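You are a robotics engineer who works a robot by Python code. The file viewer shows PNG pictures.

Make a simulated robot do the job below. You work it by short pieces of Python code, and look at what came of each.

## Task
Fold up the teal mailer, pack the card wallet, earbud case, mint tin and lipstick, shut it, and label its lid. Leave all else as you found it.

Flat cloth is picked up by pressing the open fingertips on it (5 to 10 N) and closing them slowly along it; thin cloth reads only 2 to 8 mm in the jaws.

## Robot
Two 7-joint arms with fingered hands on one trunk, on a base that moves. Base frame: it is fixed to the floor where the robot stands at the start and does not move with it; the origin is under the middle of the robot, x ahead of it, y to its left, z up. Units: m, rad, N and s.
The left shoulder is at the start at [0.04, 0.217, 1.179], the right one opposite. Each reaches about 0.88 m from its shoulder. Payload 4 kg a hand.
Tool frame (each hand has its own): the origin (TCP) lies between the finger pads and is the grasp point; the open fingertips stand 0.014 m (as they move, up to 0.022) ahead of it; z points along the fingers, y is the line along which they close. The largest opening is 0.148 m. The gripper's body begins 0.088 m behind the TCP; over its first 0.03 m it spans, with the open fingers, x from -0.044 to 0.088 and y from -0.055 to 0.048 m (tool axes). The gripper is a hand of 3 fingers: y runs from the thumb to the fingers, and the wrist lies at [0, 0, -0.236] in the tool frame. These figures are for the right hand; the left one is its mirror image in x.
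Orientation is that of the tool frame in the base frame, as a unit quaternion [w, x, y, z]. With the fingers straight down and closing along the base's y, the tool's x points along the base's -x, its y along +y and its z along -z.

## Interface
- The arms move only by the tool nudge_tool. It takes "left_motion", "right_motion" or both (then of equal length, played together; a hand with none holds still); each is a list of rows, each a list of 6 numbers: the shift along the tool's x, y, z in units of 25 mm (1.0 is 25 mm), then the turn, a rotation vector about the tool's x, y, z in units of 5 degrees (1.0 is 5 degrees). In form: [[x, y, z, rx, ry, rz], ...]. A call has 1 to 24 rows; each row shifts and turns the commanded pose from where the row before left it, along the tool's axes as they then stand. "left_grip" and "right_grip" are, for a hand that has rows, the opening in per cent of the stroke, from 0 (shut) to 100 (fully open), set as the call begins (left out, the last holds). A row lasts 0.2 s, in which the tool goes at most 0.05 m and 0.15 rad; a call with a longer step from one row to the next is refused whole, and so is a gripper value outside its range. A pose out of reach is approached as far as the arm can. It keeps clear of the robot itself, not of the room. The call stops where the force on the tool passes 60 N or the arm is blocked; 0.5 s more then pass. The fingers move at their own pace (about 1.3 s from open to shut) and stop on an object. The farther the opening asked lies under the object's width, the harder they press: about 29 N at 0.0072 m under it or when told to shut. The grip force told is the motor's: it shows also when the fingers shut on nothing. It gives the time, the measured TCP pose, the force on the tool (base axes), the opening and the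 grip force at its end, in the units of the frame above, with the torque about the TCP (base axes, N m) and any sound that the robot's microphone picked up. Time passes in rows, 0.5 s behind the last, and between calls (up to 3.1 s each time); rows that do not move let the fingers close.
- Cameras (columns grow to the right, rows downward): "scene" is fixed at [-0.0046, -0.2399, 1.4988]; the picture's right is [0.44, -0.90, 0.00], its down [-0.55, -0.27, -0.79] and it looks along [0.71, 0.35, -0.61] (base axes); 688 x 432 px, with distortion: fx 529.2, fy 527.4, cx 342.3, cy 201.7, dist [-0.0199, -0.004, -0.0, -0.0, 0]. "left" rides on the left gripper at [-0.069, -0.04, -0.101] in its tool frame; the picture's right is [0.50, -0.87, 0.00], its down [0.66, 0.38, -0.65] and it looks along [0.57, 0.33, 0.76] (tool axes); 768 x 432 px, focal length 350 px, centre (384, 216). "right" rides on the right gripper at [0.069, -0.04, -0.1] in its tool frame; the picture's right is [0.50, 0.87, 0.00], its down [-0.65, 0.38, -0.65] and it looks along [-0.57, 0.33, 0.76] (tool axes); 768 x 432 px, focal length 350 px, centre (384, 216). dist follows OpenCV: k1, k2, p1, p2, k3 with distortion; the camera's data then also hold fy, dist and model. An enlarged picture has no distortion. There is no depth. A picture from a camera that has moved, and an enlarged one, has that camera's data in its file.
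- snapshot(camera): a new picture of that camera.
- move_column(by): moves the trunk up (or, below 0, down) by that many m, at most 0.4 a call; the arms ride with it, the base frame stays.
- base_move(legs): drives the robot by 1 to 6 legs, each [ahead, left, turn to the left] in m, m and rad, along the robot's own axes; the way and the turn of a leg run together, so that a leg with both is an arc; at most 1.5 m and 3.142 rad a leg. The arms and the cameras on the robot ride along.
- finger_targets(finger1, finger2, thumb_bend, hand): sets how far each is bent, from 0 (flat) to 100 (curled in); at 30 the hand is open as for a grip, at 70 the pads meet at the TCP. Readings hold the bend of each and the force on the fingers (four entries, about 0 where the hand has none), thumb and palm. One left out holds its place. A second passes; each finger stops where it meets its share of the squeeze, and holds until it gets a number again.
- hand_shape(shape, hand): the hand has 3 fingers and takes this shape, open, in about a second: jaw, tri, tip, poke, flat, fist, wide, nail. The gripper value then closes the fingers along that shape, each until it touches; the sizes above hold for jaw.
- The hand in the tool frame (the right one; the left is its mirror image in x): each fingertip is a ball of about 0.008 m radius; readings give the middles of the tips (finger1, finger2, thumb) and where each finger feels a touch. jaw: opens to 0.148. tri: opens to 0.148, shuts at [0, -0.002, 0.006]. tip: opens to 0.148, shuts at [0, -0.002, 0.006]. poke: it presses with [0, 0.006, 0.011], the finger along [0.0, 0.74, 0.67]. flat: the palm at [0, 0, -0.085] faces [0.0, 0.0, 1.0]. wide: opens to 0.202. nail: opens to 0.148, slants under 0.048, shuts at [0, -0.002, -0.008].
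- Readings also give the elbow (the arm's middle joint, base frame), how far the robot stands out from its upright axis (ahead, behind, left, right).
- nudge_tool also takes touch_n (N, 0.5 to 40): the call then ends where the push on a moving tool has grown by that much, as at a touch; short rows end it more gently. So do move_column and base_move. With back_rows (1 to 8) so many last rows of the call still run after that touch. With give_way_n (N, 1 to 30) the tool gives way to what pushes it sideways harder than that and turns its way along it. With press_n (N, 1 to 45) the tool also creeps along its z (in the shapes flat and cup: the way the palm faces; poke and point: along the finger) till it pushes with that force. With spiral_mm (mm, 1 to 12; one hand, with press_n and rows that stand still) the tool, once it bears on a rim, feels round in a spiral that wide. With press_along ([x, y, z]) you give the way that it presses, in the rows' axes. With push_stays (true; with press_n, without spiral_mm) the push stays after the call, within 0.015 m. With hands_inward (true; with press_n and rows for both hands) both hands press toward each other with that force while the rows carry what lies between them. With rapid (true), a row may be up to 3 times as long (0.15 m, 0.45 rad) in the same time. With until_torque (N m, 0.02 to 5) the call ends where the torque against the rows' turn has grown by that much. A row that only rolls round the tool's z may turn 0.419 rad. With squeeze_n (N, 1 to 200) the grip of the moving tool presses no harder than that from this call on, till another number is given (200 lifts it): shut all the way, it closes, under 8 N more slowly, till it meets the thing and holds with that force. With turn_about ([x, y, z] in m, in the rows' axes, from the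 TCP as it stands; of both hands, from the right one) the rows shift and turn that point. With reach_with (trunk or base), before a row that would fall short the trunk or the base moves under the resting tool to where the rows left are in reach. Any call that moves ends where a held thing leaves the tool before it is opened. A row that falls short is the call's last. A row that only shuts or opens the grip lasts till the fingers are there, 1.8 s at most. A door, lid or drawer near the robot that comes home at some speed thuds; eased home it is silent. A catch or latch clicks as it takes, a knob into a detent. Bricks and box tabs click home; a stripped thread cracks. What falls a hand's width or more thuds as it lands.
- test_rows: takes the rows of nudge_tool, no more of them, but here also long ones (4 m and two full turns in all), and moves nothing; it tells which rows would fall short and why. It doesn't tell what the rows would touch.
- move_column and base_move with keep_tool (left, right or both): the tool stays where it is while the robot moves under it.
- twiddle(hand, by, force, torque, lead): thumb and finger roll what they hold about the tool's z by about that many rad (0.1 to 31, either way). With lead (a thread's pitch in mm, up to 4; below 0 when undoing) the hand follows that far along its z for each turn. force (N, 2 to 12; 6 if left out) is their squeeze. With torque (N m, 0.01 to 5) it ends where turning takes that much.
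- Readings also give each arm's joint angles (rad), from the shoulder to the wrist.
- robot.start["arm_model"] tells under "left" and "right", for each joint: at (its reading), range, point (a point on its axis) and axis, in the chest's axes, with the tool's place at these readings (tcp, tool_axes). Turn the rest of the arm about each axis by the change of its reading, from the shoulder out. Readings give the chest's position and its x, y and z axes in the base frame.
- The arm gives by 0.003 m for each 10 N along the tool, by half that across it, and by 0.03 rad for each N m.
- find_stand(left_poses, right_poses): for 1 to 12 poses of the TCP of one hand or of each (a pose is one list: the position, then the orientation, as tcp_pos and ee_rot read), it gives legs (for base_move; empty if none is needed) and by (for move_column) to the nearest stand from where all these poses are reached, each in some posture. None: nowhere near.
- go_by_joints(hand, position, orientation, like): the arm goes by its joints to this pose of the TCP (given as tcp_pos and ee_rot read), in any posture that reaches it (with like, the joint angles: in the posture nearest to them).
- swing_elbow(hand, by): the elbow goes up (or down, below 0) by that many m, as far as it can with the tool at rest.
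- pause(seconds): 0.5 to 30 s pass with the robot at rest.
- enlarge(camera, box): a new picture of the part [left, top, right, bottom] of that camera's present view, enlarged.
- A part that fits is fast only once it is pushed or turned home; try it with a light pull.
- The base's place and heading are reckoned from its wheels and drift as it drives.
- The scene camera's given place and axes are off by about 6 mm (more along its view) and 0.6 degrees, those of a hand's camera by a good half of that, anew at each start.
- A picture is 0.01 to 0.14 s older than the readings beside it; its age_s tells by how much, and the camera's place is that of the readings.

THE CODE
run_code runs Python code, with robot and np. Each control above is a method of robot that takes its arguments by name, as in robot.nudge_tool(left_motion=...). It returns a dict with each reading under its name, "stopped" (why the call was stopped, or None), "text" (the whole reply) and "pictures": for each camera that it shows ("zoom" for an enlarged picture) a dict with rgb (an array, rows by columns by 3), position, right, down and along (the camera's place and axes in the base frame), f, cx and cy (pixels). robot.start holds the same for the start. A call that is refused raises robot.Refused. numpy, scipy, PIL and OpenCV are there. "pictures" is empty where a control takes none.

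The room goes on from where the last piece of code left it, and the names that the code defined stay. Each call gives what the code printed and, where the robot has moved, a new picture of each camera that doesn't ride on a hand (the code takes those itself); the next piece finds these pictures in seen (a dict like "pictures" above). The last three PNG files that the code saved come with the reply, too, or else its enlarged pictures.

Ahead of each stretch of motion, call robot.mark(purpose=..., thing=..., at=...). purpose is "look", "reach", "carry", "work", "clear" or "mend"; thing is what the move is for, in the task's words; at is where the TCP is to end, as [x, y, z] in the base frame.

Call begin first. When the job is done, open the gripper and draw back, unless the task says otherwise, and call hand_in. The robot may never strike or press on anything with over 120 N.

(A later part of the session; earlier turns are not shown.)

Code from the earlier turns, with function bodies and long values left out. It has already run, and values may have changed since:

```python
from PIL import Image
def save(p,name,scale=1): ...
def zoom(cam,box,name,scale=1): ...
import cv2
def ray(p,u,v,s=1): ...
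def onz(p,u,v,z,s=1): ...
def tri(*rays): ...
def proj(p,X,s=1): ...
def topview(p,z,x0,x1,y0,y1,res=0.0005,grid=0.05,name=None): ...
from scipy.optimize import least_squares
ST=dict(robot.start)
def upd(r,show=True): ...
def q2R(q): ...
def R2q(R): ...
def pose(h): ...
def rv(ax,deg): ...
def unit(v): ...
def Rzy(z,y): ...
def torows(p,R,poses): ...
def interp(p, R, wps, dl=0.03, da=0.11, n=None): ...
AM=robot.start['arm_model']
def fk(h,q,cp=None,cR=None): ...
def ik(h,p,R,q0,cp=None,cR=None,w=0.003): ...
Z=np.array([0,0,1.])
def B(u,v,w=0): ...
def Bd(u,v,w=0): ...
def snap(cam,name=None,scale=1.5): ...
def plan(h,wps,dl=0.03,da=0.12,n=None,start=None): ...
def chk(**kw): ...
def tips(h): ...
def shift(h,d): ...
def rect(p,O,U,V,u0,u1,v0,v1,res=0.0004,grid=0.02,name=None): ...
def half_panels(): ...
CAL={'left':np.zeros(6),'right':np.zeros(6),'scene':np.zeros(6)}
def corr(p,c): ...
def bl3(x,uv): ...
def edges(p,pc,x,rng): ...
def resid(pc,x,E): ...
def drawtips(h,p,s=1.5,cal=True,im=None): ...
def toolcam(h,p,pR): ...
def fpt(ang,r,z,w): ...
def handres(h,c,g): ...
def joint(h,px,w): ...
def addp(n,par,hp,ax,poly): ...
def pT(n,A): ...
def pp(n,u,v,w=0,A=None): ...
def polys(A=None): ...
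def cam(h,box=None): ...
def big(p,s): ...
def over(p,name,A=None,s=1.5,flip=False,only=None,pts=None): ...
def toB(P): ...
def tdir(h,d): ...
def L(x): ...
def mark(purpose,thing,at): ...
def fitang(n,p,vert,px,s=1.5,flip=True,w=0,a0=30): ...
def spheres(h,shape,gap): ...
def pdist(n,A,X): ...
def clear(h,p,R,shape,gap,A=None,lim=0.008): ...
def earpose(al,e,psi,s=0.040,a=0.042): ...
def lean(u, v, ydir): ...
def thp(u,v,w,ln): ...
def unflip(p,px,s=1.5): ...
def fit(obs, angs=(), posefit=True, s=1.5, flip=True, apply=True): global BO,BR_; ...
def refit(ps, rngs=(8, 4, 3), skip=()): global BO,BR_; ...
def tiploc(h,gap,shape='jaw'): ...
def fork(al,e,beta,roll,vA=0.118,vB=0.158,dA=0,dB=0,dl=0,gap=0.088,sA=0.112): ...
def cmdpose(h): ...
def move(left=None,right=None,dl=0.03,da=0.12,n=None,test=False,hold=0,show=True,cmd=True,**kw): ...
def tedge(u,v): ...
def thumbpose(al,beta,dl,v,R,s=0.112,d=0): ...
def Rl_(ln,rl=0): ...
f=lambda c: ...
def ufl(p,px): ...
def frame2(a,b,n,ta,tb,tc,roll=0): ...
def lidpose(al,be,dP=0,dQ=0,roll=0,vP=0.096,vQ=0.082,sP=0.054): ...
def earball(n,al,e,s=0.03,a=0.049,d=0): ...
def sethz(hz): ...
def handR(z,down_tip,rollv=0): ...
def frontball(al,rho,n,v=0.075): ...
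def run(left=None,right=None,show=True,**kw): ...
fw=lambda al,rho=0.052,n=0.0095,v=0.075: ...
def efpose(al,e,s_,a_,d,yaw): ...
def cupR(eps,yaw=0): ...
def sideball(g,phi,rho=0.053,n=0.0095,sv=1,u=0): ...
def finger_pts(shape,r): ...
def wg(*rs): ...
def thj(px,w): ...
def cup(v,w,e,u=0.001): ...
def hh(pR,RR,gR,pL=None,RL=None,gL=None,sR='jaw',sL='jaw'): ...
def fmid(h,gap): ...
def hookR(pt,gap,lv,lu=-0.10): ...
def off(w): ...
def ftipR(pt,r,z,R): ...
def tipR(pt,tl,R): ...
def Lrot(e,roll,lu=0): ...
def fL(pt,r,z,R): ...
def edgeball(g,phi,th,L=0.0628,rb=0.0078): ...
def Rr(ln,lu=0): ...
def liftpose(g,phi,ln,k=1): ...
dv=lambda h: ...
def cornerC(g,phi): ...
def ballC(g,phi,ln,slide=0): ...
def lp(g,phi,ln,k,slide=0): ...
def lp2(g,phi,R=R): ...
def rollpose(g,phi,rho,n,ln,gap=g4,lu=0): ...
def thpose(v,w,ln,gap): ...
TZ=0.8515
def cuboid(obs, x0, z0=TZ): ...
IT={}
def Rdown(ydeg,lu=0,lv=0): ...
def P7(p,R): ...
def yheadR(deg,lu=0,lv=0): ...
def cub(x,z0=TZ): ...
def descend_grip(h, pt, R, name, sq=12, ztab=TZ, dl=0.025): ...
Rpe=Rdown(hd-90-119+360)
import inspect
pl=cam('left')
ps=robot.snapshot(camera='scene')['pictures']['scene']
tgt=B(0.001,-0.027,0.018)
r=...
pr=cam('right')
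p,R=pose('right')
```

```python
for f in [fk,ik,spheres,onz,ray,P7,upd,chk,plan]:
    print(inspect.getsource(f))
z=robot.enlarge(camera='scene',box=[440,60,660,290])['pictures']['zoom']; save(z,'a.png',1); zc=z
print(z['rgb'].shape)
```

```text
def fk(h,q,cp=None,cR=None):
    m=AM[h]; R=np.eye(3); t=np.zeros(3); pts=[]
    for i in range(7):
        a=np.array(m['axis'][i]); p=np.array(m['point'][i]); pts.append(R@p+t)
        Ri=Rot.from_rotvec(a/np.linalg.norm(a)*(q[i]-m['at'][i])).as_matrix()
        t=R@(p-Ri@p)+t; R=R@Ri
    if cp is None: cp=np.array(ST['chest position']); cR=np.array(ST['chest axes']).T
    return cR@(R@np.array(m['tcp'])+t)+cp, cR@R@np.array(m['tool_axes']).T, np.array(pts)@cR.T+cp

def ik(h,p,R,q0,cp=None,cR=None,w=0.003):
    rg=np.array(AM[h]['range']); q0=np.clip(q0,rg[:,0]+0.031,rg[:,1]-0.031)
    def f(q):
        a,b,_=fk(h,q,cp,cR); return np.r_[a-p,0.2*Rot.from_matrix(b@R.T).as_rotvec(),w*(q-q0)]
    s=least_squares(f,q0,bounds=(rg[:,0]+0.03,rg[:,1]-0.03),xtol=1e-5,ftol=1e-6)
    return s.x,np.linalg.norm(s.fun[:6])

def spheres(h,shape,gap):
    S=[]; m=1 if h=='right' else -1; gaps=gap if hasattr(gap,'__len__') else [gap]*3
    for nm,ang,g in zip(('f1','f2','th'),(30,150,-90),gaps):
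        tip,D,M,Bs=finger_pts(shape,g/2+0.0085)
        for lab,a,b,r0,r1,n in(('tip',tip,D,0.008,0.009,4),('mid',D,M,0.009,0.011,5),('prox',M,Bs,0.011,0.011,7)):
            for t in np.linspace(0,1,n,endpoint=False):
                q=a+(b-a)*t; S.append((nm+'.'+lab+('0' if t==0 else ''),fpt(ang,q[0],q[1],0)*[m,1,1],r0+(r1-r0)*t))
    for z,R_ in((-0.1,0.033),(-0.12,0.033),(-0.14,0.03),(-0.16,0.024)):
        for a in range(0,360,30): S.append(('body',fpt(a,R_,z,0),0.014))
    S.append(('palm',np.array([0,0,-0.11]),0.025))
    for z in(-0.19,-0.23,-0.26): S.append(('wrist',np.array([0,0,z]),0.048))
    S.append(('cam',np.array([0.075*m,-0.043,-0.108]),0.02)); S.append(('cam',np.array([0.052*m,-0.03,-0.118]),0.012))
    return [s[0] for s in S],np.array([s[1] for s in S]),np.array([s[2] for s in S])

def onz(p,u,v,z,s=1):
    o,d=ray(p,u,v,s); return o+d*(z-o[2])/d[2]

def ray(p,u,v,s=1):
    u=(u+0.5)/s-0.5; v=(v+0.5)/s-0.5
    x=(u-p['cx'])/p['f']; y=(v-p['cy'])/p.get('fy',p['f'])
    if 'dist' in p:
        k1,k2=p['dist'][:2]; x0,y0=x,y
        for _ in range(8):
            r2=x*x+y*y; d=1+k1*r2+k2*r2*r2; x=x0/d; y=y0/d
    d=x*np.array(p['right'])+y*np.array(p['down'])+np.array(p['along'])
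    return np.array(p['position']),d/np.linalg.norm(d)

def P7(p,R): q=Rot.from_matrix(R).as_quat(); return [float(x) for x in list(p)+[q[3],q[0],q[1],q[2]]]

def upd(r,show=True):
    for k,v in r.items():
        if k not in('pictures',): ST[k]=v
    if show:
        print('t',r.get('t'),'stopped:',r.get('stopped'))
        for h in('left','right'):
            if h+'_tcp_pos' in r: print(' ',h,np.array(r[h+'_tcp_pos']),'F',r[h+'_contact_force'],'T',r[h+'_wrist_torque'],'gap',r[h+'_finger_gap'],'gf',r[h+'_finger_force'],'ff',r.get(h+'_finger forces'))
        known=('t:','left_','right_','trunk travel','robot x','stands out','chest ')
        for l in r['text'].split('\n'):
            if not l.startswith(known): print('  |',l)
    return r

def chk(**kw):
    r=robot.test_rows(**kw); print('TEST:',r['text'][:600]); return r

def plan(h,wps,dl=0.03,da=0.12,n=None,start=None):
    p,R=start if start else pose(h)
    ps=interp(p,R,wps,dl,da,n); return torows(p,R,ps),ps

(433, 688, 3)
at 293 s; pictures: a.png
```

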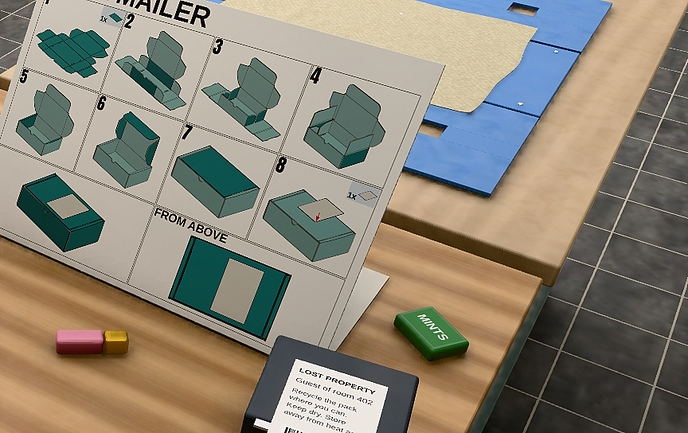

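```python
bl=onz(ps,494,267,TZ,1.5); print(bl)
br0=np.array([0.723,-0.22,TZ])
def f(x):
    e=unit(np.array([x[0],x[1],TZ])-bl); n=np.array([-e[1],e[0],0]); br=np.array([x[0],x[1],TZ])
    tl=bl+n*x[2]+Z*x[3]; tr=br+n*x[2]+Z*x[3]; rr=br+n*x[4]
    o=[proj(ps,tl,1.5)[0]-[557,55],proj(ps,tr,1.5)[0]-[874,141],proj(ps,rr,1.5)[0]-[830,309]]
    # bottom edge passes (731,371); right edge passes (783,366)
    a=proj(ps,bl,1.5)[0]; b=proj(ps,br,1.5)[0]; c=proj(ps,tr,1.5)[0]
    cr=lambda a,b,q:((b-a)[0]*(q-a)[1]-(b-a)[1]*(q-a)[0])/np.linalg.norm(b-a)
    f.P=(bl,br,tl,tr,rr)
    return np.r_[np.concatenate(o),cr(a,b,np.array([731,371])),cr(b,c,np.array([783,366]))]
s=least_squares(f,[0.723,-0.22,0.1,0.28,0.2]); f(s.x); print(s.x,s.fun.round(1),f.P)
CBL,CBR,CTL,CTR,CRR=f.P
print(ST['chest position'],ST['chest axes'])
print(AM['right']['range'])
Rt=Rdown(134); pt=np.array([0.831,-0.301,TZ+0.015])
r=robot.find_stand(right_poses=[P7(pt,Rt),P7(pt+[0,0,0.08],Rt)]); print(r['text'])
```

```text
[0.8161 0.1945 0.8515]
[ 0.7365 -0.2159  0.1424  0.2657  0.1927] [ 0.1  0.9 -0.5 -0.9  0.7  0.5 -0.  -0. ] (array([0.8161, 0.1945, 0.8515]), array([ 0.7365, -0.2159,  0.8515]), array([0.9559, 0.1673, 1.1172]), array([ 0.8763, -0.243 ,  1.1172]), array([ 0.9256, -0.2526,  0.8515]))
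[0.249, 0.5459, 1.1776] [[0.9953, -0.0965, -0.0042], [0.0965, 0.9953, -0.0019], [0.0043, 0.0015, 1.0]]
[[-1.15192, 2.96706], [-0.40143, 2.56563], [-2.56563, 2.56563], [0.03491, 2.51327], [-2.86234, 2.86234], [-2.86234, 2.86234], [-3.00197, 3.00197]]
legs: [[0.0, -0.6, 0.0], [0.0, 0.0, 0.524]]
by: 0.0
at 293 s; pictures: scene
```

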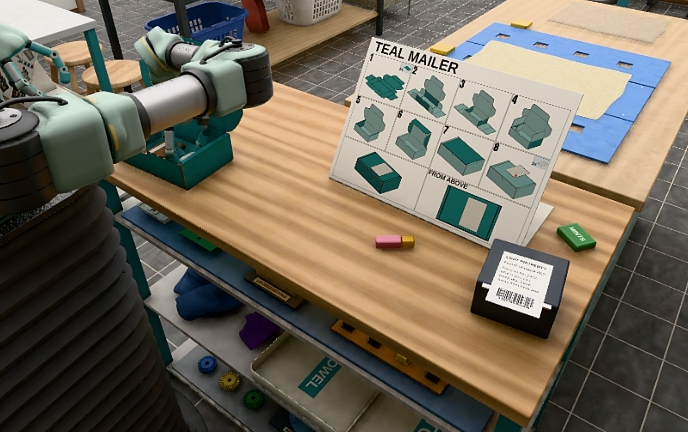

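```python
z=robot.enlarge(camera='scene',box=[120,0,300,150])['pictures']['zoom']
q=np.array(ST['right_joint angles']); p_,R_,P_=fk('right',q)
W=pose('right')[0]-0.236*pose('right')[1][:,2]; E=np.array(ST['right_elbow'])
fa=unit(W-E); ax=unit(np.cross(fa,Z)); print(W,E,fa,ax,P_)
im=big(z,1.5)
for k,c in((0,(255,0,0)),(0.03,(255,255,0)),(0.05,(0,255,0)),(0.07,(0,0,255))):
    for sg in(1,-1):
        u=proj(z,W+ax*k*sg,1.5)[0]; cv2.drawMarker(im,(int(u[0]),int(u[1])),c,cv2.MARKER_CROSS,12,1)
Q=np.array([W+ax*0.05+0.045*(np.cos(a)*fa+np.sin(a)*np.cross(ax,fa)) for a in np.linspace(0,6.3,40)])
cv2.polylines(im,[proj(z,Q,1.5).astype('int32')],False,(0,255,0),1)
Image.fromarray(im).save('a.png')
```

```text
[0.7216 0.5189 1.1073] [0.6226 0.2549 1.1473] [ 0.3475  0.9271 -0.1405] [ 0.9364 -0.351   0.    ] [[0.2691 0.3962 1.1786]
 [0.2624 0.3264 1.1788]
 [0.3678 0.2976 1.1709]
 [0.6213 0.2594 1.1485]
 [0.6714 0.3376 1.1347]
 [0.7157 0.5195 1.1102]
 [0.7157 0.5194 1.0552]]
at 293 s; pictures: a.png
```

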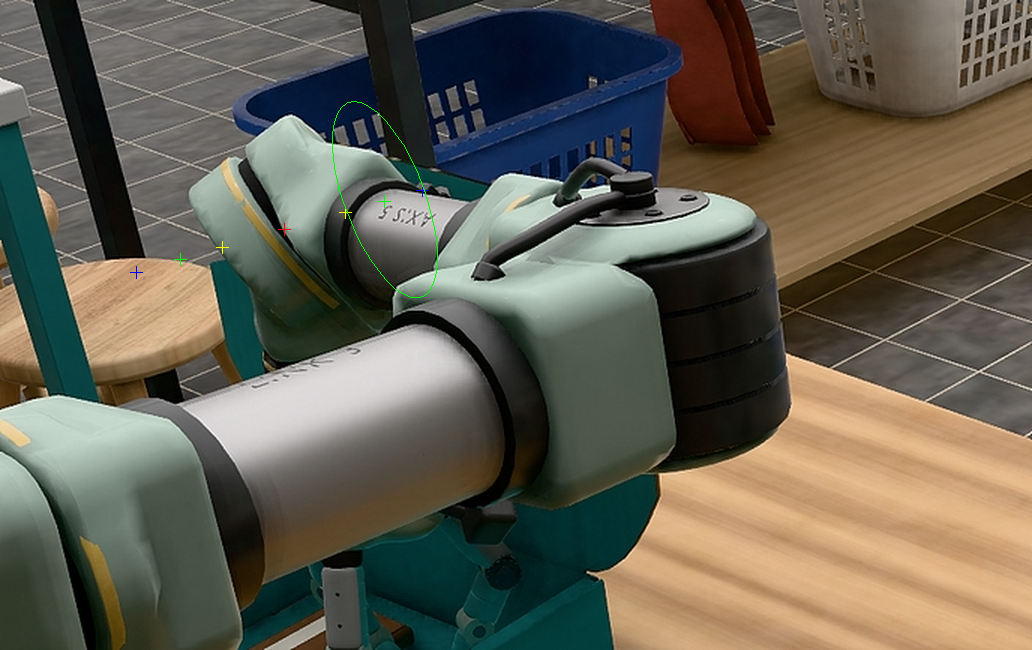

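```python
print(IT)
# wallet edges and box floor corners in the right camera
uf=lambda p,x,y: unflip(p,(x,y),1.5)
for nm,px,z in [('wallet near-left bottom',(417,296),0.8545),('wallet near-right bottom',(717,302),0.8545),('wallet far-left top',(447,174),0.8655),('wallet far-right top',(703,177),0.8655),('floor far-left',(424,151),0.8545),('floor far-right',(742,153),0.8545),('earbud end top L',(505,391),0.879),('earbud end top R',(668,400),0.879)]:
    u=uf(pr,*px); print(nm,toB(onz(pr,u[0],u[1],z,1.5)))
z=robot.enlarge(camera='scene',box=[130,100,250,195])['pictures']['zoom']; over(z,'a.png',s=1.5)
Image.fromarray(big(ps,6)[100*6:160*6,150*6:230*6]).save('b.png')
```

```text
{'wallet': array([ 0.6522,  0.0982, -1.7577,  0.093 ,  0.057 ,  0.0102]), 'lip': array([ 0.6703, -0.0028, 24.67  ,  0.018 ,  0.0705,  0.0157]), 'ear': array([ 0.6117, -0.1002, 10.2232,  0.0367,  0.0585,  0.0209]), 'tin': array([  0.8306,  -0.3007, -46.4081,   0.0441,   0.058 ,   0.0129]), 'disp': array([ 0.6275, -0.2294, -1.2608,  0.1102,  0.1207,  0.0721])}
wallet near-left bottom [-0.0522  0.0142  0.    ]
wallet near-right bottom [0.0443 0.0132 0.    ]
wallet far-left top [-0.0499  0.0666  0.011 ]
wallet far-right top [0.0452 0.066  0.011 ]
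floor far-left [-0.0681  0.1005  0.    ]
floor far-right [0.0685 0.1007 0.    ]
earbud end top L [-0.0153 -0.0378  0.0245]
earbud end top R [ 0.0206 -0.0395  0.0245]
at 293 s; pictures: a.png, b.png
```

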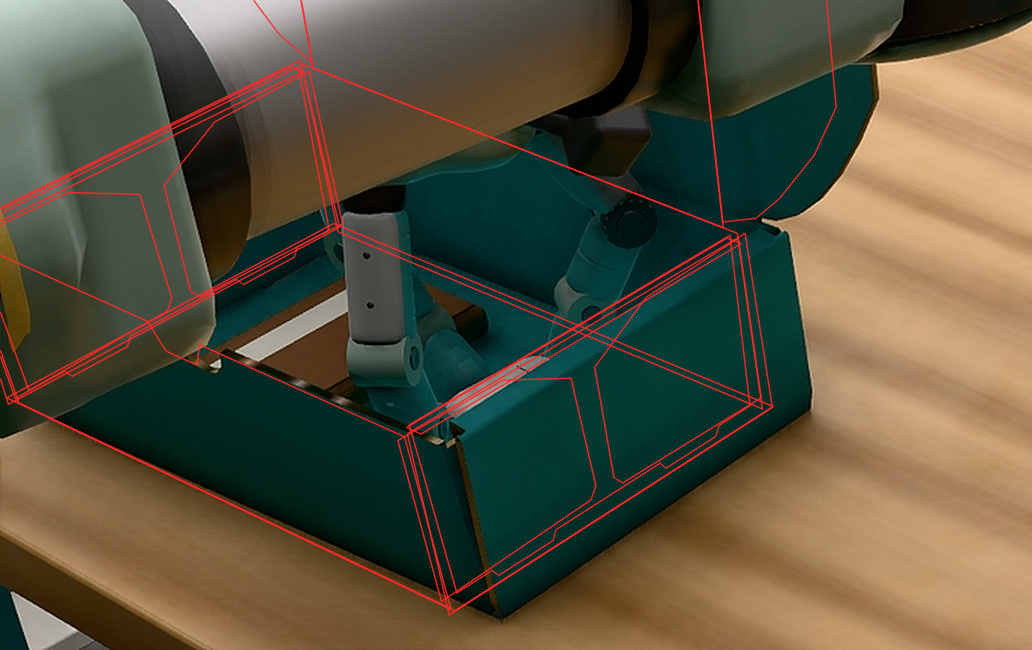

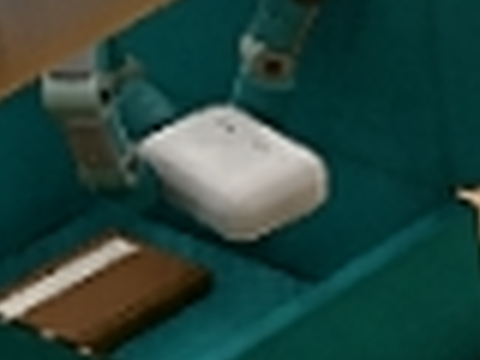

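```python
def base(): return np.array(ST['robot x, y, heading'],float)
def leg_to(b1,b0=None):
    b0=base() if b0 is None else b0; th=b1[2]-b0[2]; c,s=np.cos(b0[2]),np.sin(b0[2])
    d=np.array([[c,s],[-s,c]])@(np.array(b1[:2])-b0[:2])
    V=np.eye(2) if abs(th)<1e-6 else np.array([[np.sin(th),-(1-np.cos(th))],[1-np.cos(th),np.sin(th)]])/th
    return [float(x) for x in np.r_[np.linalg.solve(V,d),th]]
def along(b0,leg,t):
    th=leg[2]*t; V=np.eye(2) if abs(th)<1e-6 else np.array([[np.sin(th),-(1-np.cos(th))],[1-np.cos(th),np.sin(th)]])/th
    c,s=np.cos(b0[2]),np.sin(b0[2]); return np.r_[b0[:2]+np.array([[c,-s],[s,c]])@V@(np.array(leg[:2])*t),b0[2]+th]
def ride(p,b0,b1):
    return rv(Z,np.degrees(b1[2]-b0[2]))@(np.array(p)-[b0[0],b0[1],0])+[b1[0],b1[1],0]
HOME=base(); BT=np.array([0.115,-0.07,np.radians(26)]); LEG=leg_to(BT); print(LEG)
dth=np.degrees(BT[2]-HOME[2])
pT1=np.array([0.66,-0.30,1.02]); pH=ride(pT1,BT,HOME); RH=Rdown(224-dth); print(pH,224-dth)
for t in np.linspace(0,1,7):
    b=along(HOME,LEG,t); print(b.round(3),'edge',round((0.42-b[0])*0.9785-(-0.285-b[1])*0.206,3),'R',ride(pH,HOME,b).round(3),'L',ride(pose('left')[0],HOME,b).round(3))
wps=[(B(0.001,-0.02,0.03),Rpe),(B(0.0,-0.02,0.10),Rpe),(B(-0.02,-0.06,0.145),Rdown(148)),(pH,RH)]
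move(right=wps,test=True,dl=0.04)
```

```text
[-0.23945907539675115, -0.5889169205715188, 0.5467856055185257]
[0.5893 0.0648 1.02  ] 192.67149250528334
[ 0.243  0.545 -0.093] edge 0.344 R [0.589 0.065 1.02 ] L [0.635 0.772 1.015]
[ 0.199  0.448 -0.002] edge 0.368 R [0.587 0.002 1.02 ] L [0.568 0.711 1.015]
[0.163 0.349 0.089] edge 0.382 R [ 0.59 -0.06  1.02] L [0.507 0.644 1.015]
[0.137 0.246 0.18 ] edge 0.386 R [ 0.6   -0.122  1.02 ] L [0.452 0.571 1.015]
[0.12  0.142 0.272] edge 0.381 R [ 0.614 -0.183  1.02 ] L [0.405 0.494 1.015]
[0.113 0.036 0.363] edge 0.367 R [ 0.634 -0.243  1.02 ] L [0.364 0.413 1.015]
[ 0.115 -0.07   0.454] edge 0.343 R [ 0.66 -0.3   1.02] L [0.331 0.328 1.015]
rows 15
TEST: every row is in reach
right fingertips at the last pose, as now bent (base frame): [[0.579, 0.035, 1.011], [0.589, 0.064, 1.013], [0.62, 0.071, 1.012]]
at 293 s; pictures: scene
```

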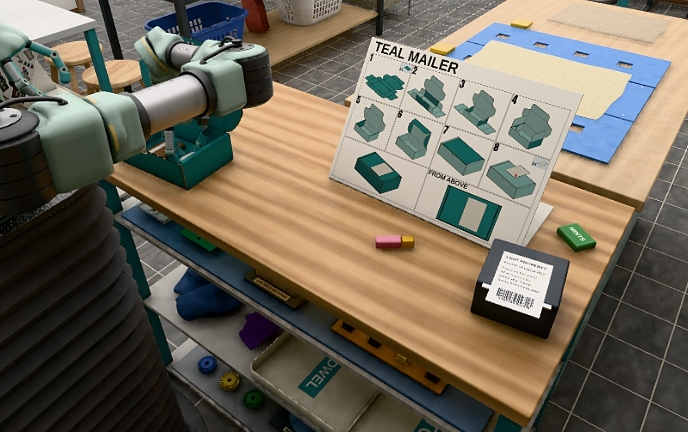

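```python
mark('carry','earbud case',B(0.001,-0.020,0.0172))
r=move(right=[(B(0.001,-0.020,0.0172),Rpe)],dl=0.005,show=False); print(r['stopped'],toB(pose('right')[0]),ST['right_contact_force'])
p0=cmdpose('right')[0]
ps_=[(p0,Rpe),(p0,Rpe),(p0+[0,0,0.008],Rpe),(p0+[0,0,0.025],Rpe)]+interp(p0+[0,0,0.025],Rpe,[(B(0.0,-0.02,0.10),Rpe),(B(-0.02,-0.06,0.145),Rdown(148)),(pH,RH)],dl=0.04)
for p,R in ps_:
    c=clear('right',p,R,'jaw',0.06,lim=0.004)
    if c: print(toB(p),c)
print(len(ps_))
mark('clear','earbud case',pH)
r=run(right=ps_,right_grip=40)
z=robot.enlarge(camera='scene',box=[110,70,270,200])['pictures']['zoom']; save(z,'a.png',1.5)
pl=cam('left'); over(pl,'b.png',flip=True)
```

```text
None [ 0.0012 -0.0193  0.0189] [-1.0, 0.0, 0.3]
[ 0.0012 -0.0203  0.0173] ['floor/f1.tip0 3', 'back/th.prox0 4', 'lid/th.prox0 4']
[ 0.0012 -0.0203  0.0173] ['floor/f1.tip0 3', 'back/th.prox0 4', 'lid/th.prox0 4']
18
t 299.0 stopped: None
  left [0.6331 0.7707 1.0163] F [0.2, 0.1, 0.4] T [0.02, 0.03, 0.0] gap 0.0625 gf 0.1 ff [0.0, 0.0, 0.2, 0.0, 0.1, 0.0]
  right [0.5873 0.0636 1.0183] F [-0.5, 0.6, -0.8] T [-0.03, 0.02, 0.01] gap 0.0586 gf 0.1 ff [0.0, 0.1, 0.0, 0.1, 0.0, 0.1]
  | right joints allow a turn about the tool's z of: [3.491, -2.618]
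at 299 s; pictures: scene, a.png, b.png
```

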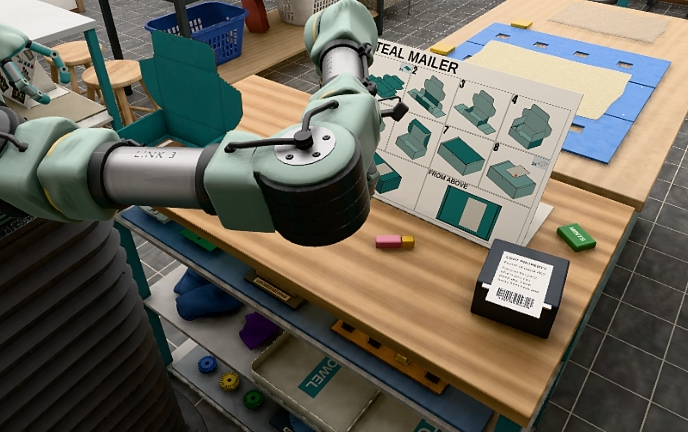

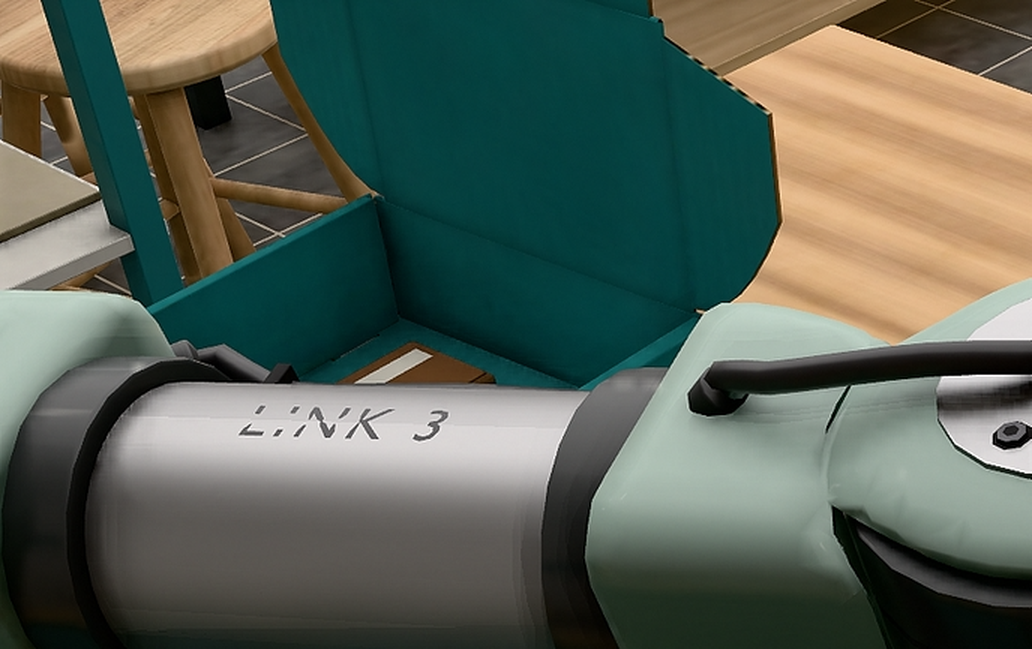

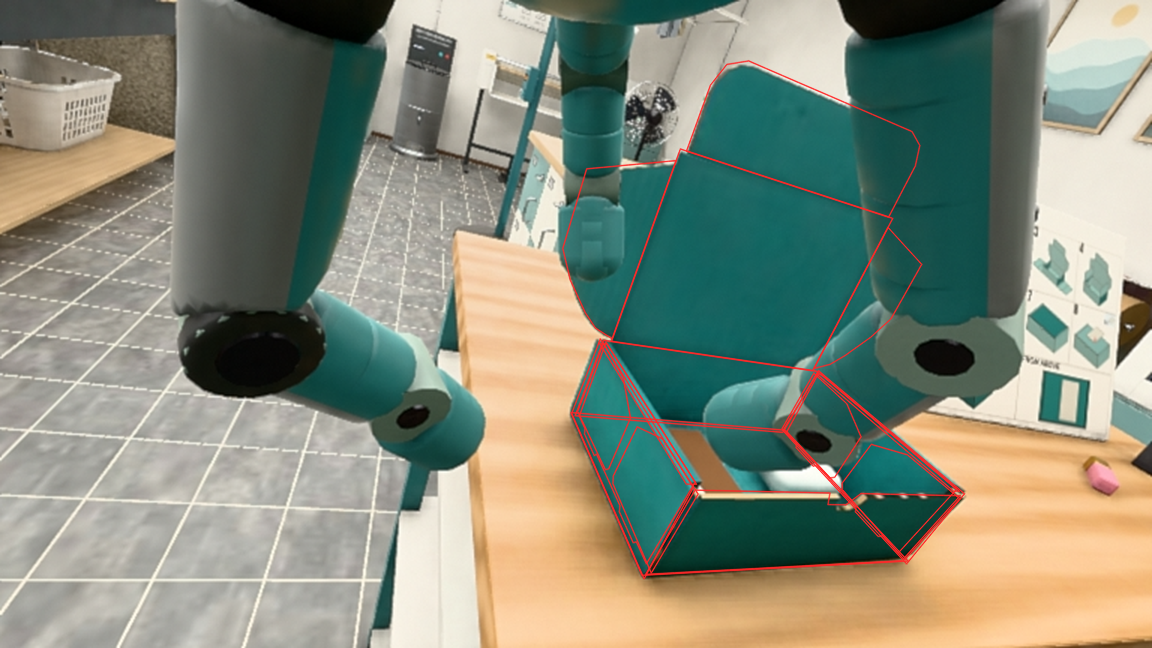

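```python
mark('reach','mint tin',pT1)
r=upd(robot.base_move(legs=[LEG])); print(base(),BT,ST['right_elbow'])
pr=cam('right'); im=big(pr,1.5)
for u in proj(pr,np.r_[cub(IT['tin']),cub(IT['disp']),[CBR,CTR,CRR]],1.5): cv2.drawMarker(im,(int(u[0]),int(u[1])),(255,255,0),cv2.MARKER_CROSS,10,1)
Image.fromarray(im[::-1,::-1]).save('a.png')
ps=robot.snapshot(camera='scene')['pictures']['scene']; im=big(ps,1.5)
for u in proj(ps,np.array(tips('right')),1.5): cv2.drawMarker(im,(int(u[0]),int(u[1])),(255,255,0),cv2.MARKER_CROSS,10,1)
Image.fromarray(im).save('b.png')
```

```text
t 302.7 stopped: None
  left [0.3351 0.3315 1.014 ] F [0.3, -0.4, 0.1] T [0.04, 0.02, 0.03] gap 0.0625 gf 0.1 ff [0.0, 0.1, 0.0, 0.1, 0.0, 0.0]
  right [ 0.6525 -0.2997  1.0189] F [-0.4, 0.6, 0.1] T [-0.01, -0.04, 0.0] gap 0.0586 gf 0.0 ff [0.0, 0.1, 0.0, 0.2, 0.0, 0.0]
[ 0.1099 -0.0629  0.43  ] [ 0.115  -0.07    0.4538] [0.4743, -0.5228, 1.2224]
at 303 s; pictures: scene, a.png, b.png
```

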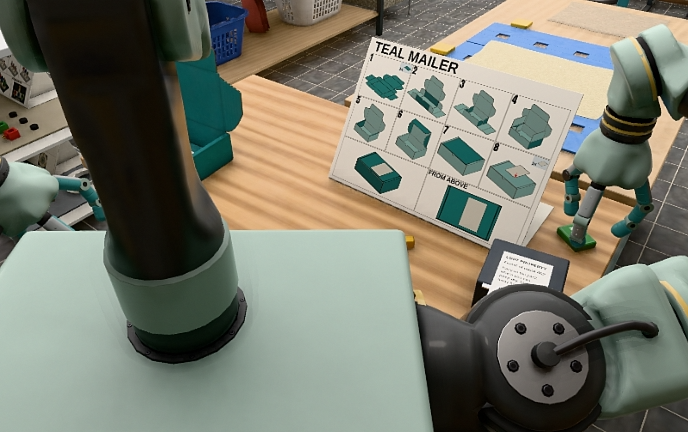

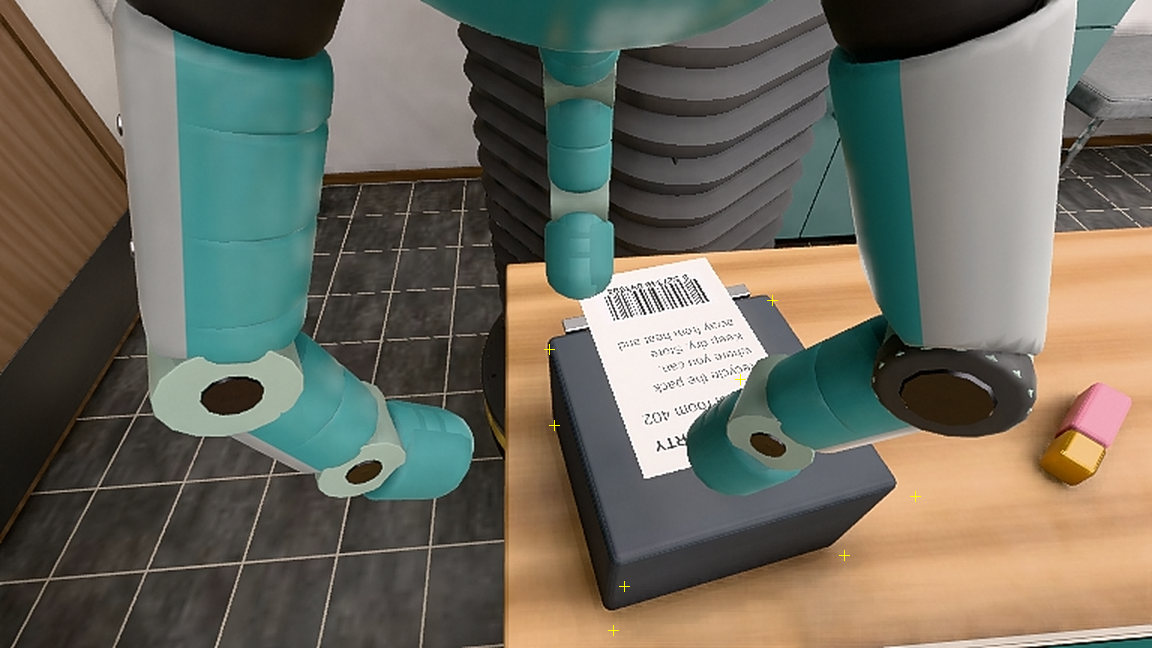

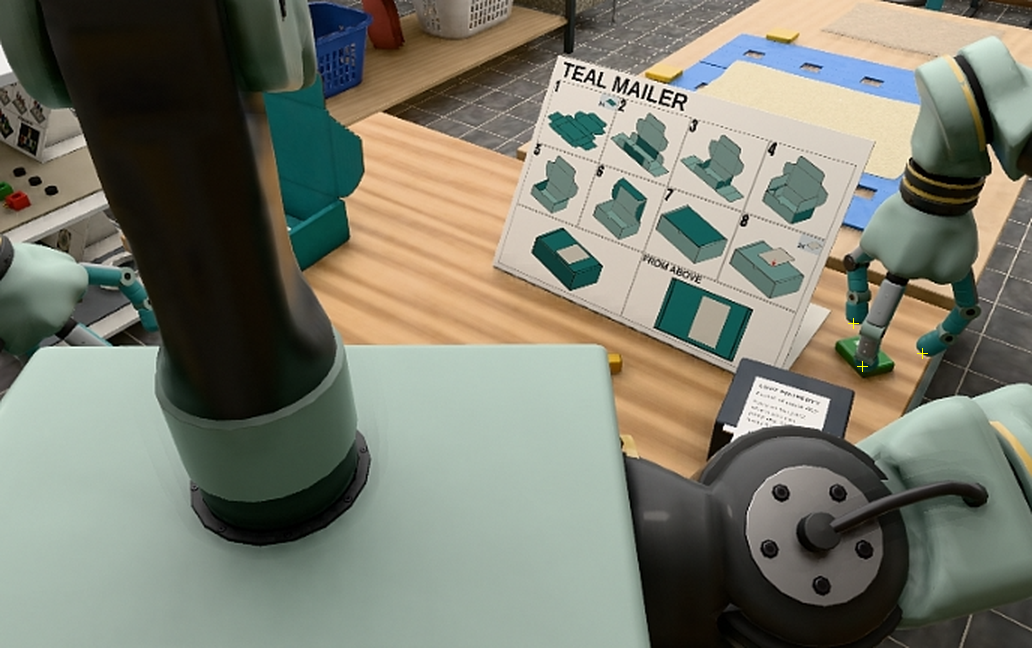

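```python
Rt=Rdown(223.6); ph=np.array([0.803,-0.331,TZ+0.07])
wps=[(np.array([0.745,-0.335,0.99]),Rt),(ph,Rt)]
move(right=wps,test=True)
mark('reach','mint tin',[0.809,-0.322,TZ+0.0145])
r=move(right=wps,dl=0.025,right_grip=11)
if not r['stopped']:
    r=upd(robot.finger_targets(thumb_bend=30,hand='right'))
print(ST['right_fingertips'],ST['right_bend'],ST['right_elbow'])
pr=cam('right'); im=big(pr,1.5)
for u in proj(pr,np.r_[cub(IT['tin']),cub(IT['disp']),[CBR,CRR]],1.5): cv2.drawMarker(im,(int(u[0]),int(u[1])),(255,255,0),cv2.MARKER_CROSS,10,1)
Image.fromarray(im[::-1,::-1]).save('a.png')
```

```text
rows 7
TEST: every row is in reach
right fingertips at the last pose, as now bent (base frame): [[0.812, -0.368, 0.915], [0.768, -0.32, 0.915], [0.831, -0.305, 0.916]]
t 305.6 stopped: None
  left [0.3327 0.3295 1.0157] F [1.2, -0.1, -0.6] T [0.01, 0.0, 0.01] gap 0.0625 gf 0.1 ff [0.0, 0.0, 0.0, 0.1, 0.0, 0.0]
  right [ 0.8044 -0.3302  0.9237] F [0.6, 0.0, 0.1] T [0.01, 0.03, 0.02] gap 0.0163 gf 0.0 ff [0.0, 0.0, 0.0, 0.0, 0.0, 0.0]
  | right joints allow a turn about the tool's z of: [3.84, -2.269]
t 307.0 stopped: None
  left [0.3327 0.3295 1.0157] F [-0.6, 0.6, 0.9] T [0.03, 0.05, -0.01] gap 0.0625 gf 0.0 ff [0.1, 0.0, 0.0, 0.1, 0.1, 0.0]
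  right [ 0.8045 -0.3301  0.9238] F [0.4, 0.3, 0.3] T [-0.01, -0.03, -0.02] gap 0.0556 gf 0.0 ff [0.0, 0.1, 0.1, 0.0, 0.1, 0.0]
[[0.0145, 0.008, 0.0062], [-0.0132, 0.0083, 0.0065], [-0.0004, -0.0606, 0.0093]] [65.0, 65.0, 51.0] [0.5454, -0.4438, 1.1996]
at 307 s; pictures: scene, a.png
```

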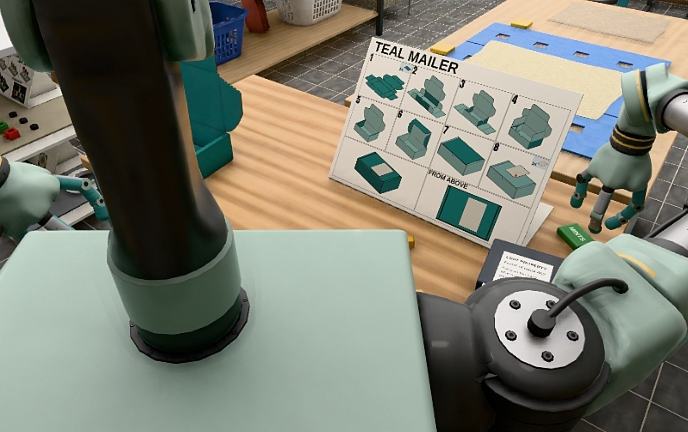

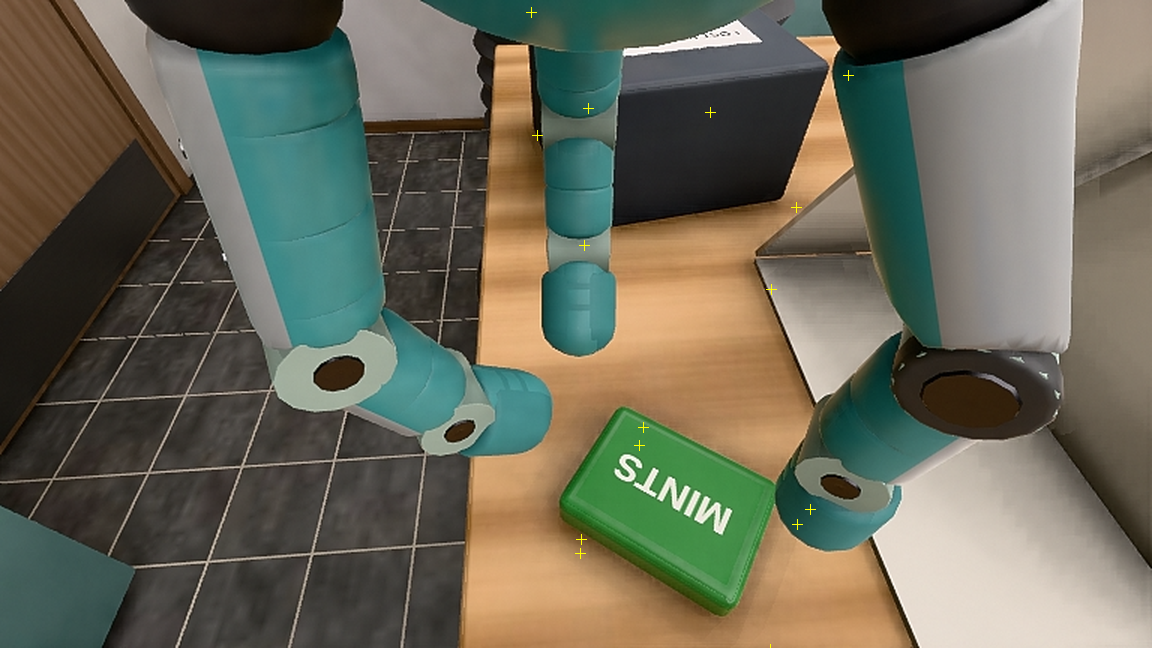

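```python
r=robot.snapshot(camera='right'); print(r.get('right_fingertips'),r.get('right_bend'))
upd(r,False); pr=corr(r['pictures']['right'],CAL['right'])
im=np.asarray(pr['rgb']).astype(int); g=(im[...,1]>im[...,0]+35)&(im[...,1]>im[...,2]+25)
n,lab,st,_=cv2.connectedComponentsWithStats(g.astype('uint8')); k=1+np.argmax(st[1:,4]); print(st[k])
c=[onz(pr,*unflip(pr,px,1.5),TZ+0.013,1.5) for px in[(621,404),(779,484),(727,602),(557,500)]]
c=np.array(c); print(c,c.mean(0),[ (np.linalg.norm(c[i]-c[i-1]).round(4),np.degrees(np.arctan2(*(c[i]-c[i-1])[[1,0]])).round(1)) for i in range(4)])
print('card foot',onz(pr,*unflip(pr,(755,257),1.5),TZ+0.002,1.5),onz(pr,*unflip(pr,(915,646),1.5),TZ+0.002,1.5))
tv=topview(pr,TZ+0.013,0.77,0.89,-0.36,-0.24,0.0002) if False else None
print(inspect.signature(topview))
Image.fromarray(big(pr,1.5)[::-1,::-1]).save('a.png')
```

```text
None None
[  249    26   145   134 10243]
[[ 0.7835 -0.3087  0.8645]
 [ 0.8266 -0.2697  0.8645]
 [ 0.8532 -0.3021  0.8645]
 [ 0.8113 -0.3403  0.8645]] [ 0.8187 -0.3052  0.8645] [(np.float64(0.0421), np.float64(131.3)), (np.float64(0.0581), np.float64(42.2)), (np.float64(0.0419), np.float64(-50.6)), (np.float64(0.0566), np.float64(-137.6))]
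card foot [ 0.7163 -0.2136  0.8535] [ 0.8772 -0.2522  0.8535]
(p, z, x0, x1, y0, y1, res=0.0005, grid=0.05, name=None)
at 307 s; pictures: a.png
```

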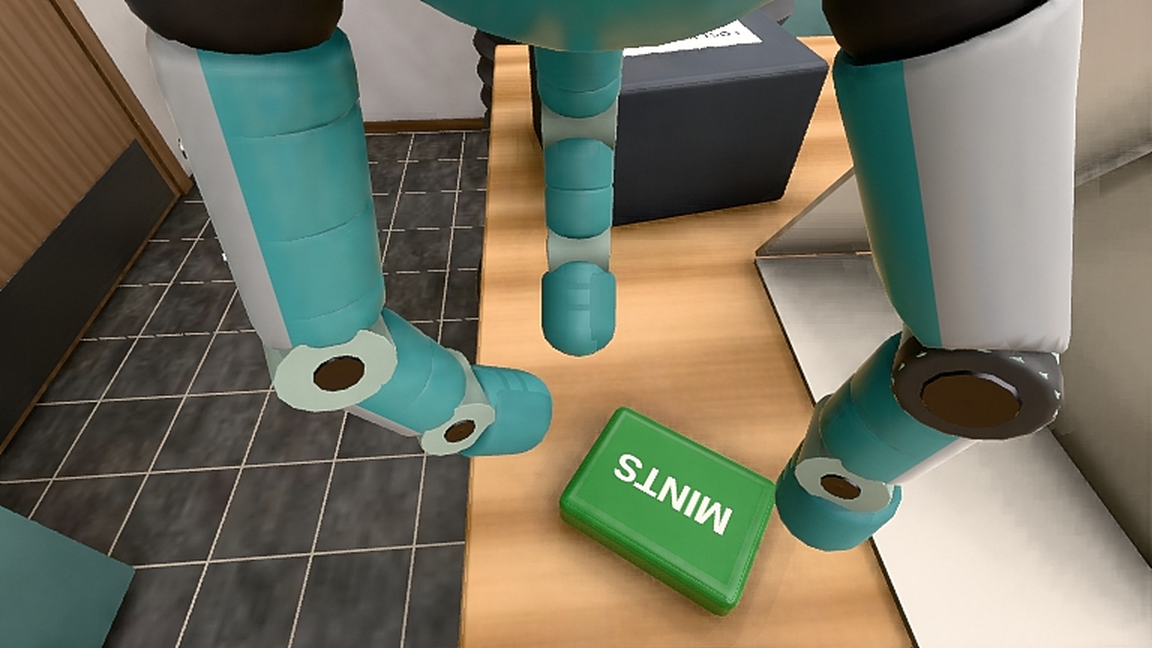

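```python
print(r['text'])
for g in [0.016,0.037,0.06,0.082]: print(g,[x.round(4) for x in finger_pts('jaw',g)])
```

```text
taken
0.016 [array([0.016, 0.006]), array([ 0.0296, -0.0161]), array([ 0.0477, -0.0441]), array([ 0.033, -0.1  ])]
0.037 [array([0.037, 0.006]), array([ 0.0448, -0.0188]), array([ 0.0595, -0.0487]), array([ 0.033, -0.1  ])]
0.06 [array([0.06 , 0.006]), array([ 0.0609, -0.02  ]), array([ 0.0664, -0.0528]), array([ 0.033, -0.1  ])]
0.082 [array([0.082, 0.006]), array([ 0.0762, -0.0193]), array([ 0.0603, -0.049 ]), array([ 0.033, -0.1  ])]
at 307 s; pictures: none, as the robot has not moved
```

```python
r=upd(robot.pause(seconds=0.5)); print(ST['right_fingertips'],ST['right_bend'])
```

```text
t 307.5 stopped: None
  left [0.3327 0.3295 1.0157] F [-0.6, 0.3, 1.2] T [0.01, -0.01, 0.0] gap 0.0625 gf 0.0 ff [0.0, 0.0, 0.1, 0.1, 0.0, 0.1]
  right [ 0.8044 -0.3301  0.9238] F [0.1, 0.9, 0.2] T [0.02, 0.02, 0.03] gap 0.0687 gf 0.1 ff [0.0, 0.0, 0.0, 0.0, 0.1, 0.0]
[[0.0145, 0.008, 0.0062], [-0.0132, 0.0083, 0.0065], [0.0003, -0.0741, 0.0085]] [65.0, 65.0, 34.0]
at 308 s; pictures: scene
```

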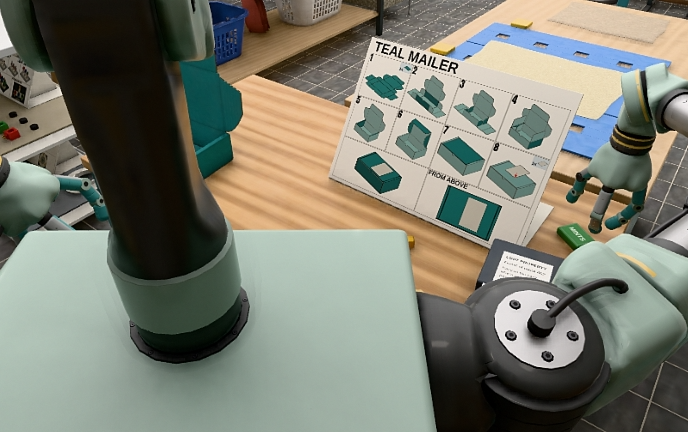

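```python
Rt=Rdown(222.3); tc=np.array([0.8187,-0.3052,0]); pt=tc+Rt[:,1]*0.033
mark('reach','mint tin',[pt[0],pt[1],TZ+0.0145])
r=move(right=[(np.array([pt[0],pt[1],TZ+0.05]),Rt),(np.array([pt[0],pt[1],TZ+0.022]),Rt)],dl=0.015); print(ST['right_fingertips'])
if not r['stopped']:
    r=move(right=[(np.array([pt[0],pt[1],TZ+0.010]),Rt)],dl=0.004,touch_n=2.5)
print(pose('right')[0]-[0,0,TZ],cmdpose('right')[0]-[0,0,TZ],ST['right_fingertips'],ST.get('right_touch'))
pr=cam('right'); Image.fromarray(big(pr,1.5)[::-1,::-1]).save('a.png')
```

```text
t 308.9 stopped: None
  left [0.3329 0.3295 1.0157] F [0.0, 0.4, -0.6] T [0.04, 0.02, 0.03] gap 0.0625 gf 0.1 ff [0.0, 0.0, 0.1, 0.1, 0.0, 0.0]
  right [ 0.7946 -0.3271  0.8742] F [0.9, 0.4, 0.9] T [-0.04, -0.03, 0.0] gap 0.0824 gf 0.0 ff [0.1, 0.1, 0.0, 0.0, 0.1, 0.0]
  | right joints allow a turn about the tool's z of: [3.665, -2.269]
[[0.0145, 0.008, 0.0062], [-0.0132, 0.0083, 0.0065], [-0.0001, -0.0883, 0.0047]]
t 310.2 stopped: stopped in row 3 (right hand): the force on the tool changed by as much as was asked; the commanded pose now lies on the row's line, as far along as the tool got
  left [0.3332 0.3295 1.0155] F [0.4, -0.2, -0.3] T [0.01, 0.02, 0.04] gap 0.0625 gf 0.1 ff [0.0, 0.1, 0.0, 0.0, 0.1, 0.0]
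  right [ 0.796  -0.3275  0.8653] F [-0.2, -0.7, 0.7] T [0.01, 0.0, 0.0] gap 0.0824 gf 0.0 ff [0.1, 0.3, 0.1, 0.0, 0.0, 0.1]
  | right joints allow a turn about the tool's z of: [3.665, -2.269]
  | stopped in row 3 (right hand): the force on the tool changed by as much as was asked; the commanded pose now lies on the row's line, as far along as the tool got
[ 0.796  -0.3275  0.0138] [ 0.7944 -0.3272  0.0137] [[0.0145, 0.008, 0.0062], [-0.0132, 0.0083, 0.0065], [-0.0001, -0.0883, 0.0047]] [[0.0246, 0.0102, 0.0048], [0.0063, -0.0032, 0.0035], [0.0021, -0.0293, 0.0053]]
at 310 s; pictures: scene, a.png
```

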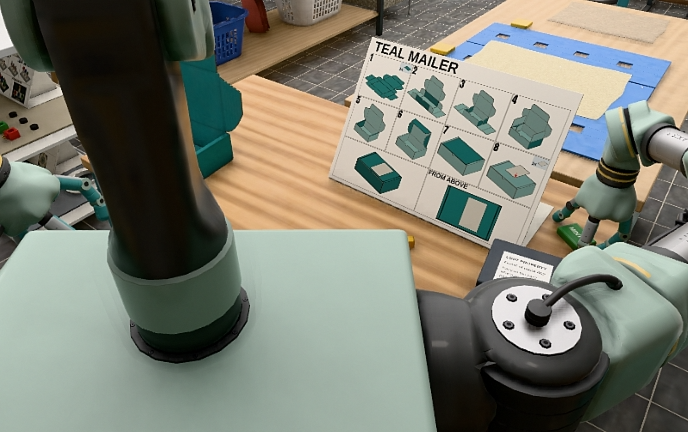

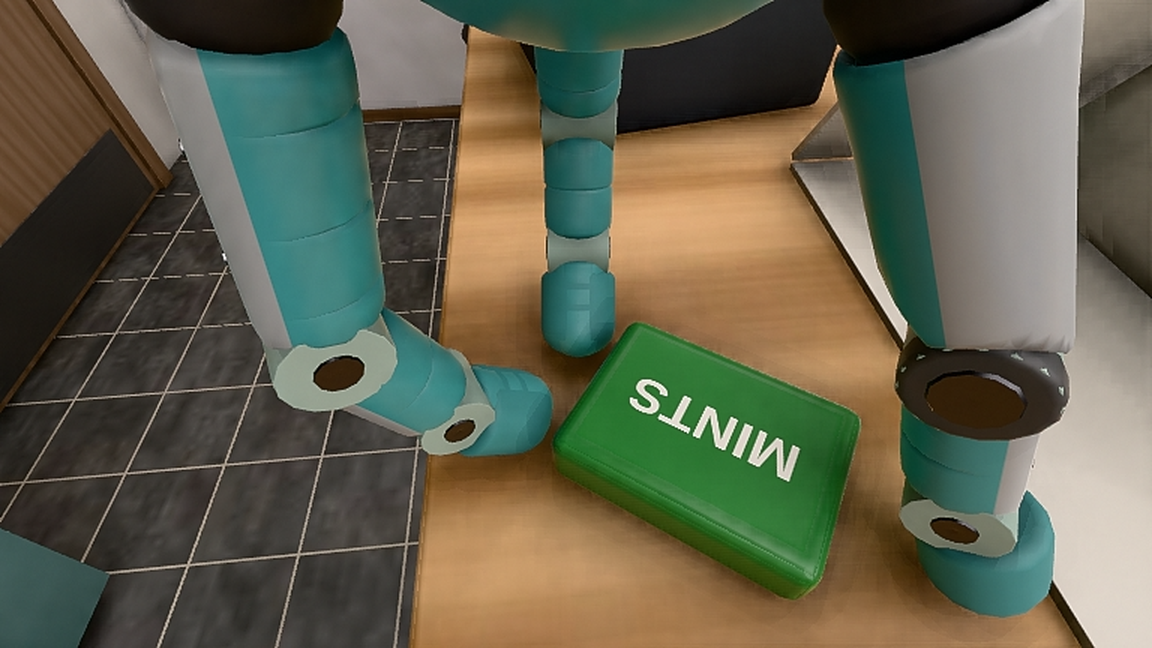

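```python
r=upd(robot.finger_targets(thumb_bend=56,hand='right')); print(ST['right_fingertips'],ST['right_bend'],r.get('right_touch'))
r=upd(robot.pause(seconds=1.0)); print(ST['right_fingertips'],ST['right_bend'],r.get('right_touch'))
pr=cam('right'); Image.fromarray(big(pr,1.5)[::-1,::-1]).save('a.png')
```

```text
t 311.7 stopped: None
  left [0.3324 0.3298 1.0157] F [-0.5, 0.0, 0.0] T [0.01, -0.03, -0.03] gap 0.0625 gf 0.0 ff [0.0, 0.1, 0.0, 0.0, 0.1, 0.0]
  right [ 0.7961 -0.327   0.8664] F [1.0, 0.2, 3.9] T [0.14, -0.19, -0.06] gap 0.0636 gf 2.4 ff [0.4, 0.5, 0.1, 0.0, 4.2, 0.0]
[[0.0139, 0.009, 0.0057], [-0.014, 0.0087, 0.0058], [-0.0002, -0.068, 0.0123]] [65.0, 65.0, 31.0] [[0.0132, 0.0025, 0.0058], [-0.0135, 0.0012, 0.0056], [0.0, -0.0664, 0.0141]]
t 312.7 stopped: None
  left [0.3324 0.3298 1.0157] F [0.0, 0.3, 0.7] T [0.0, 0.02, 0.01] gap 0.0625 gf 0.0 ff [0.0, 0.0, 0.1, 0.0, 0.1, 0.0]
  right [ 0.7961 -0.3271  0.8664] F [1.0, 1.0, 4.0] T [0.16, -0.21, 0.02] gap 0.0636 gf 3.3 ff [0.6, 0.6, 0.0, 0.0, 4.8, 0.1]
[[0.0139, 0.009, 0.0057], [-0.014, 0.0087, 0.0058], [-0.0002, -0.068, 0.0123]] [65.0, 65.0, 31.0] [[0.0144, 0.0017, 0.0059], [-0.0141, 0.0014, 0.0065], [-0.0003, -0.0656, 0.0145]]
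at 313 s; pictures: scene, a.png
```

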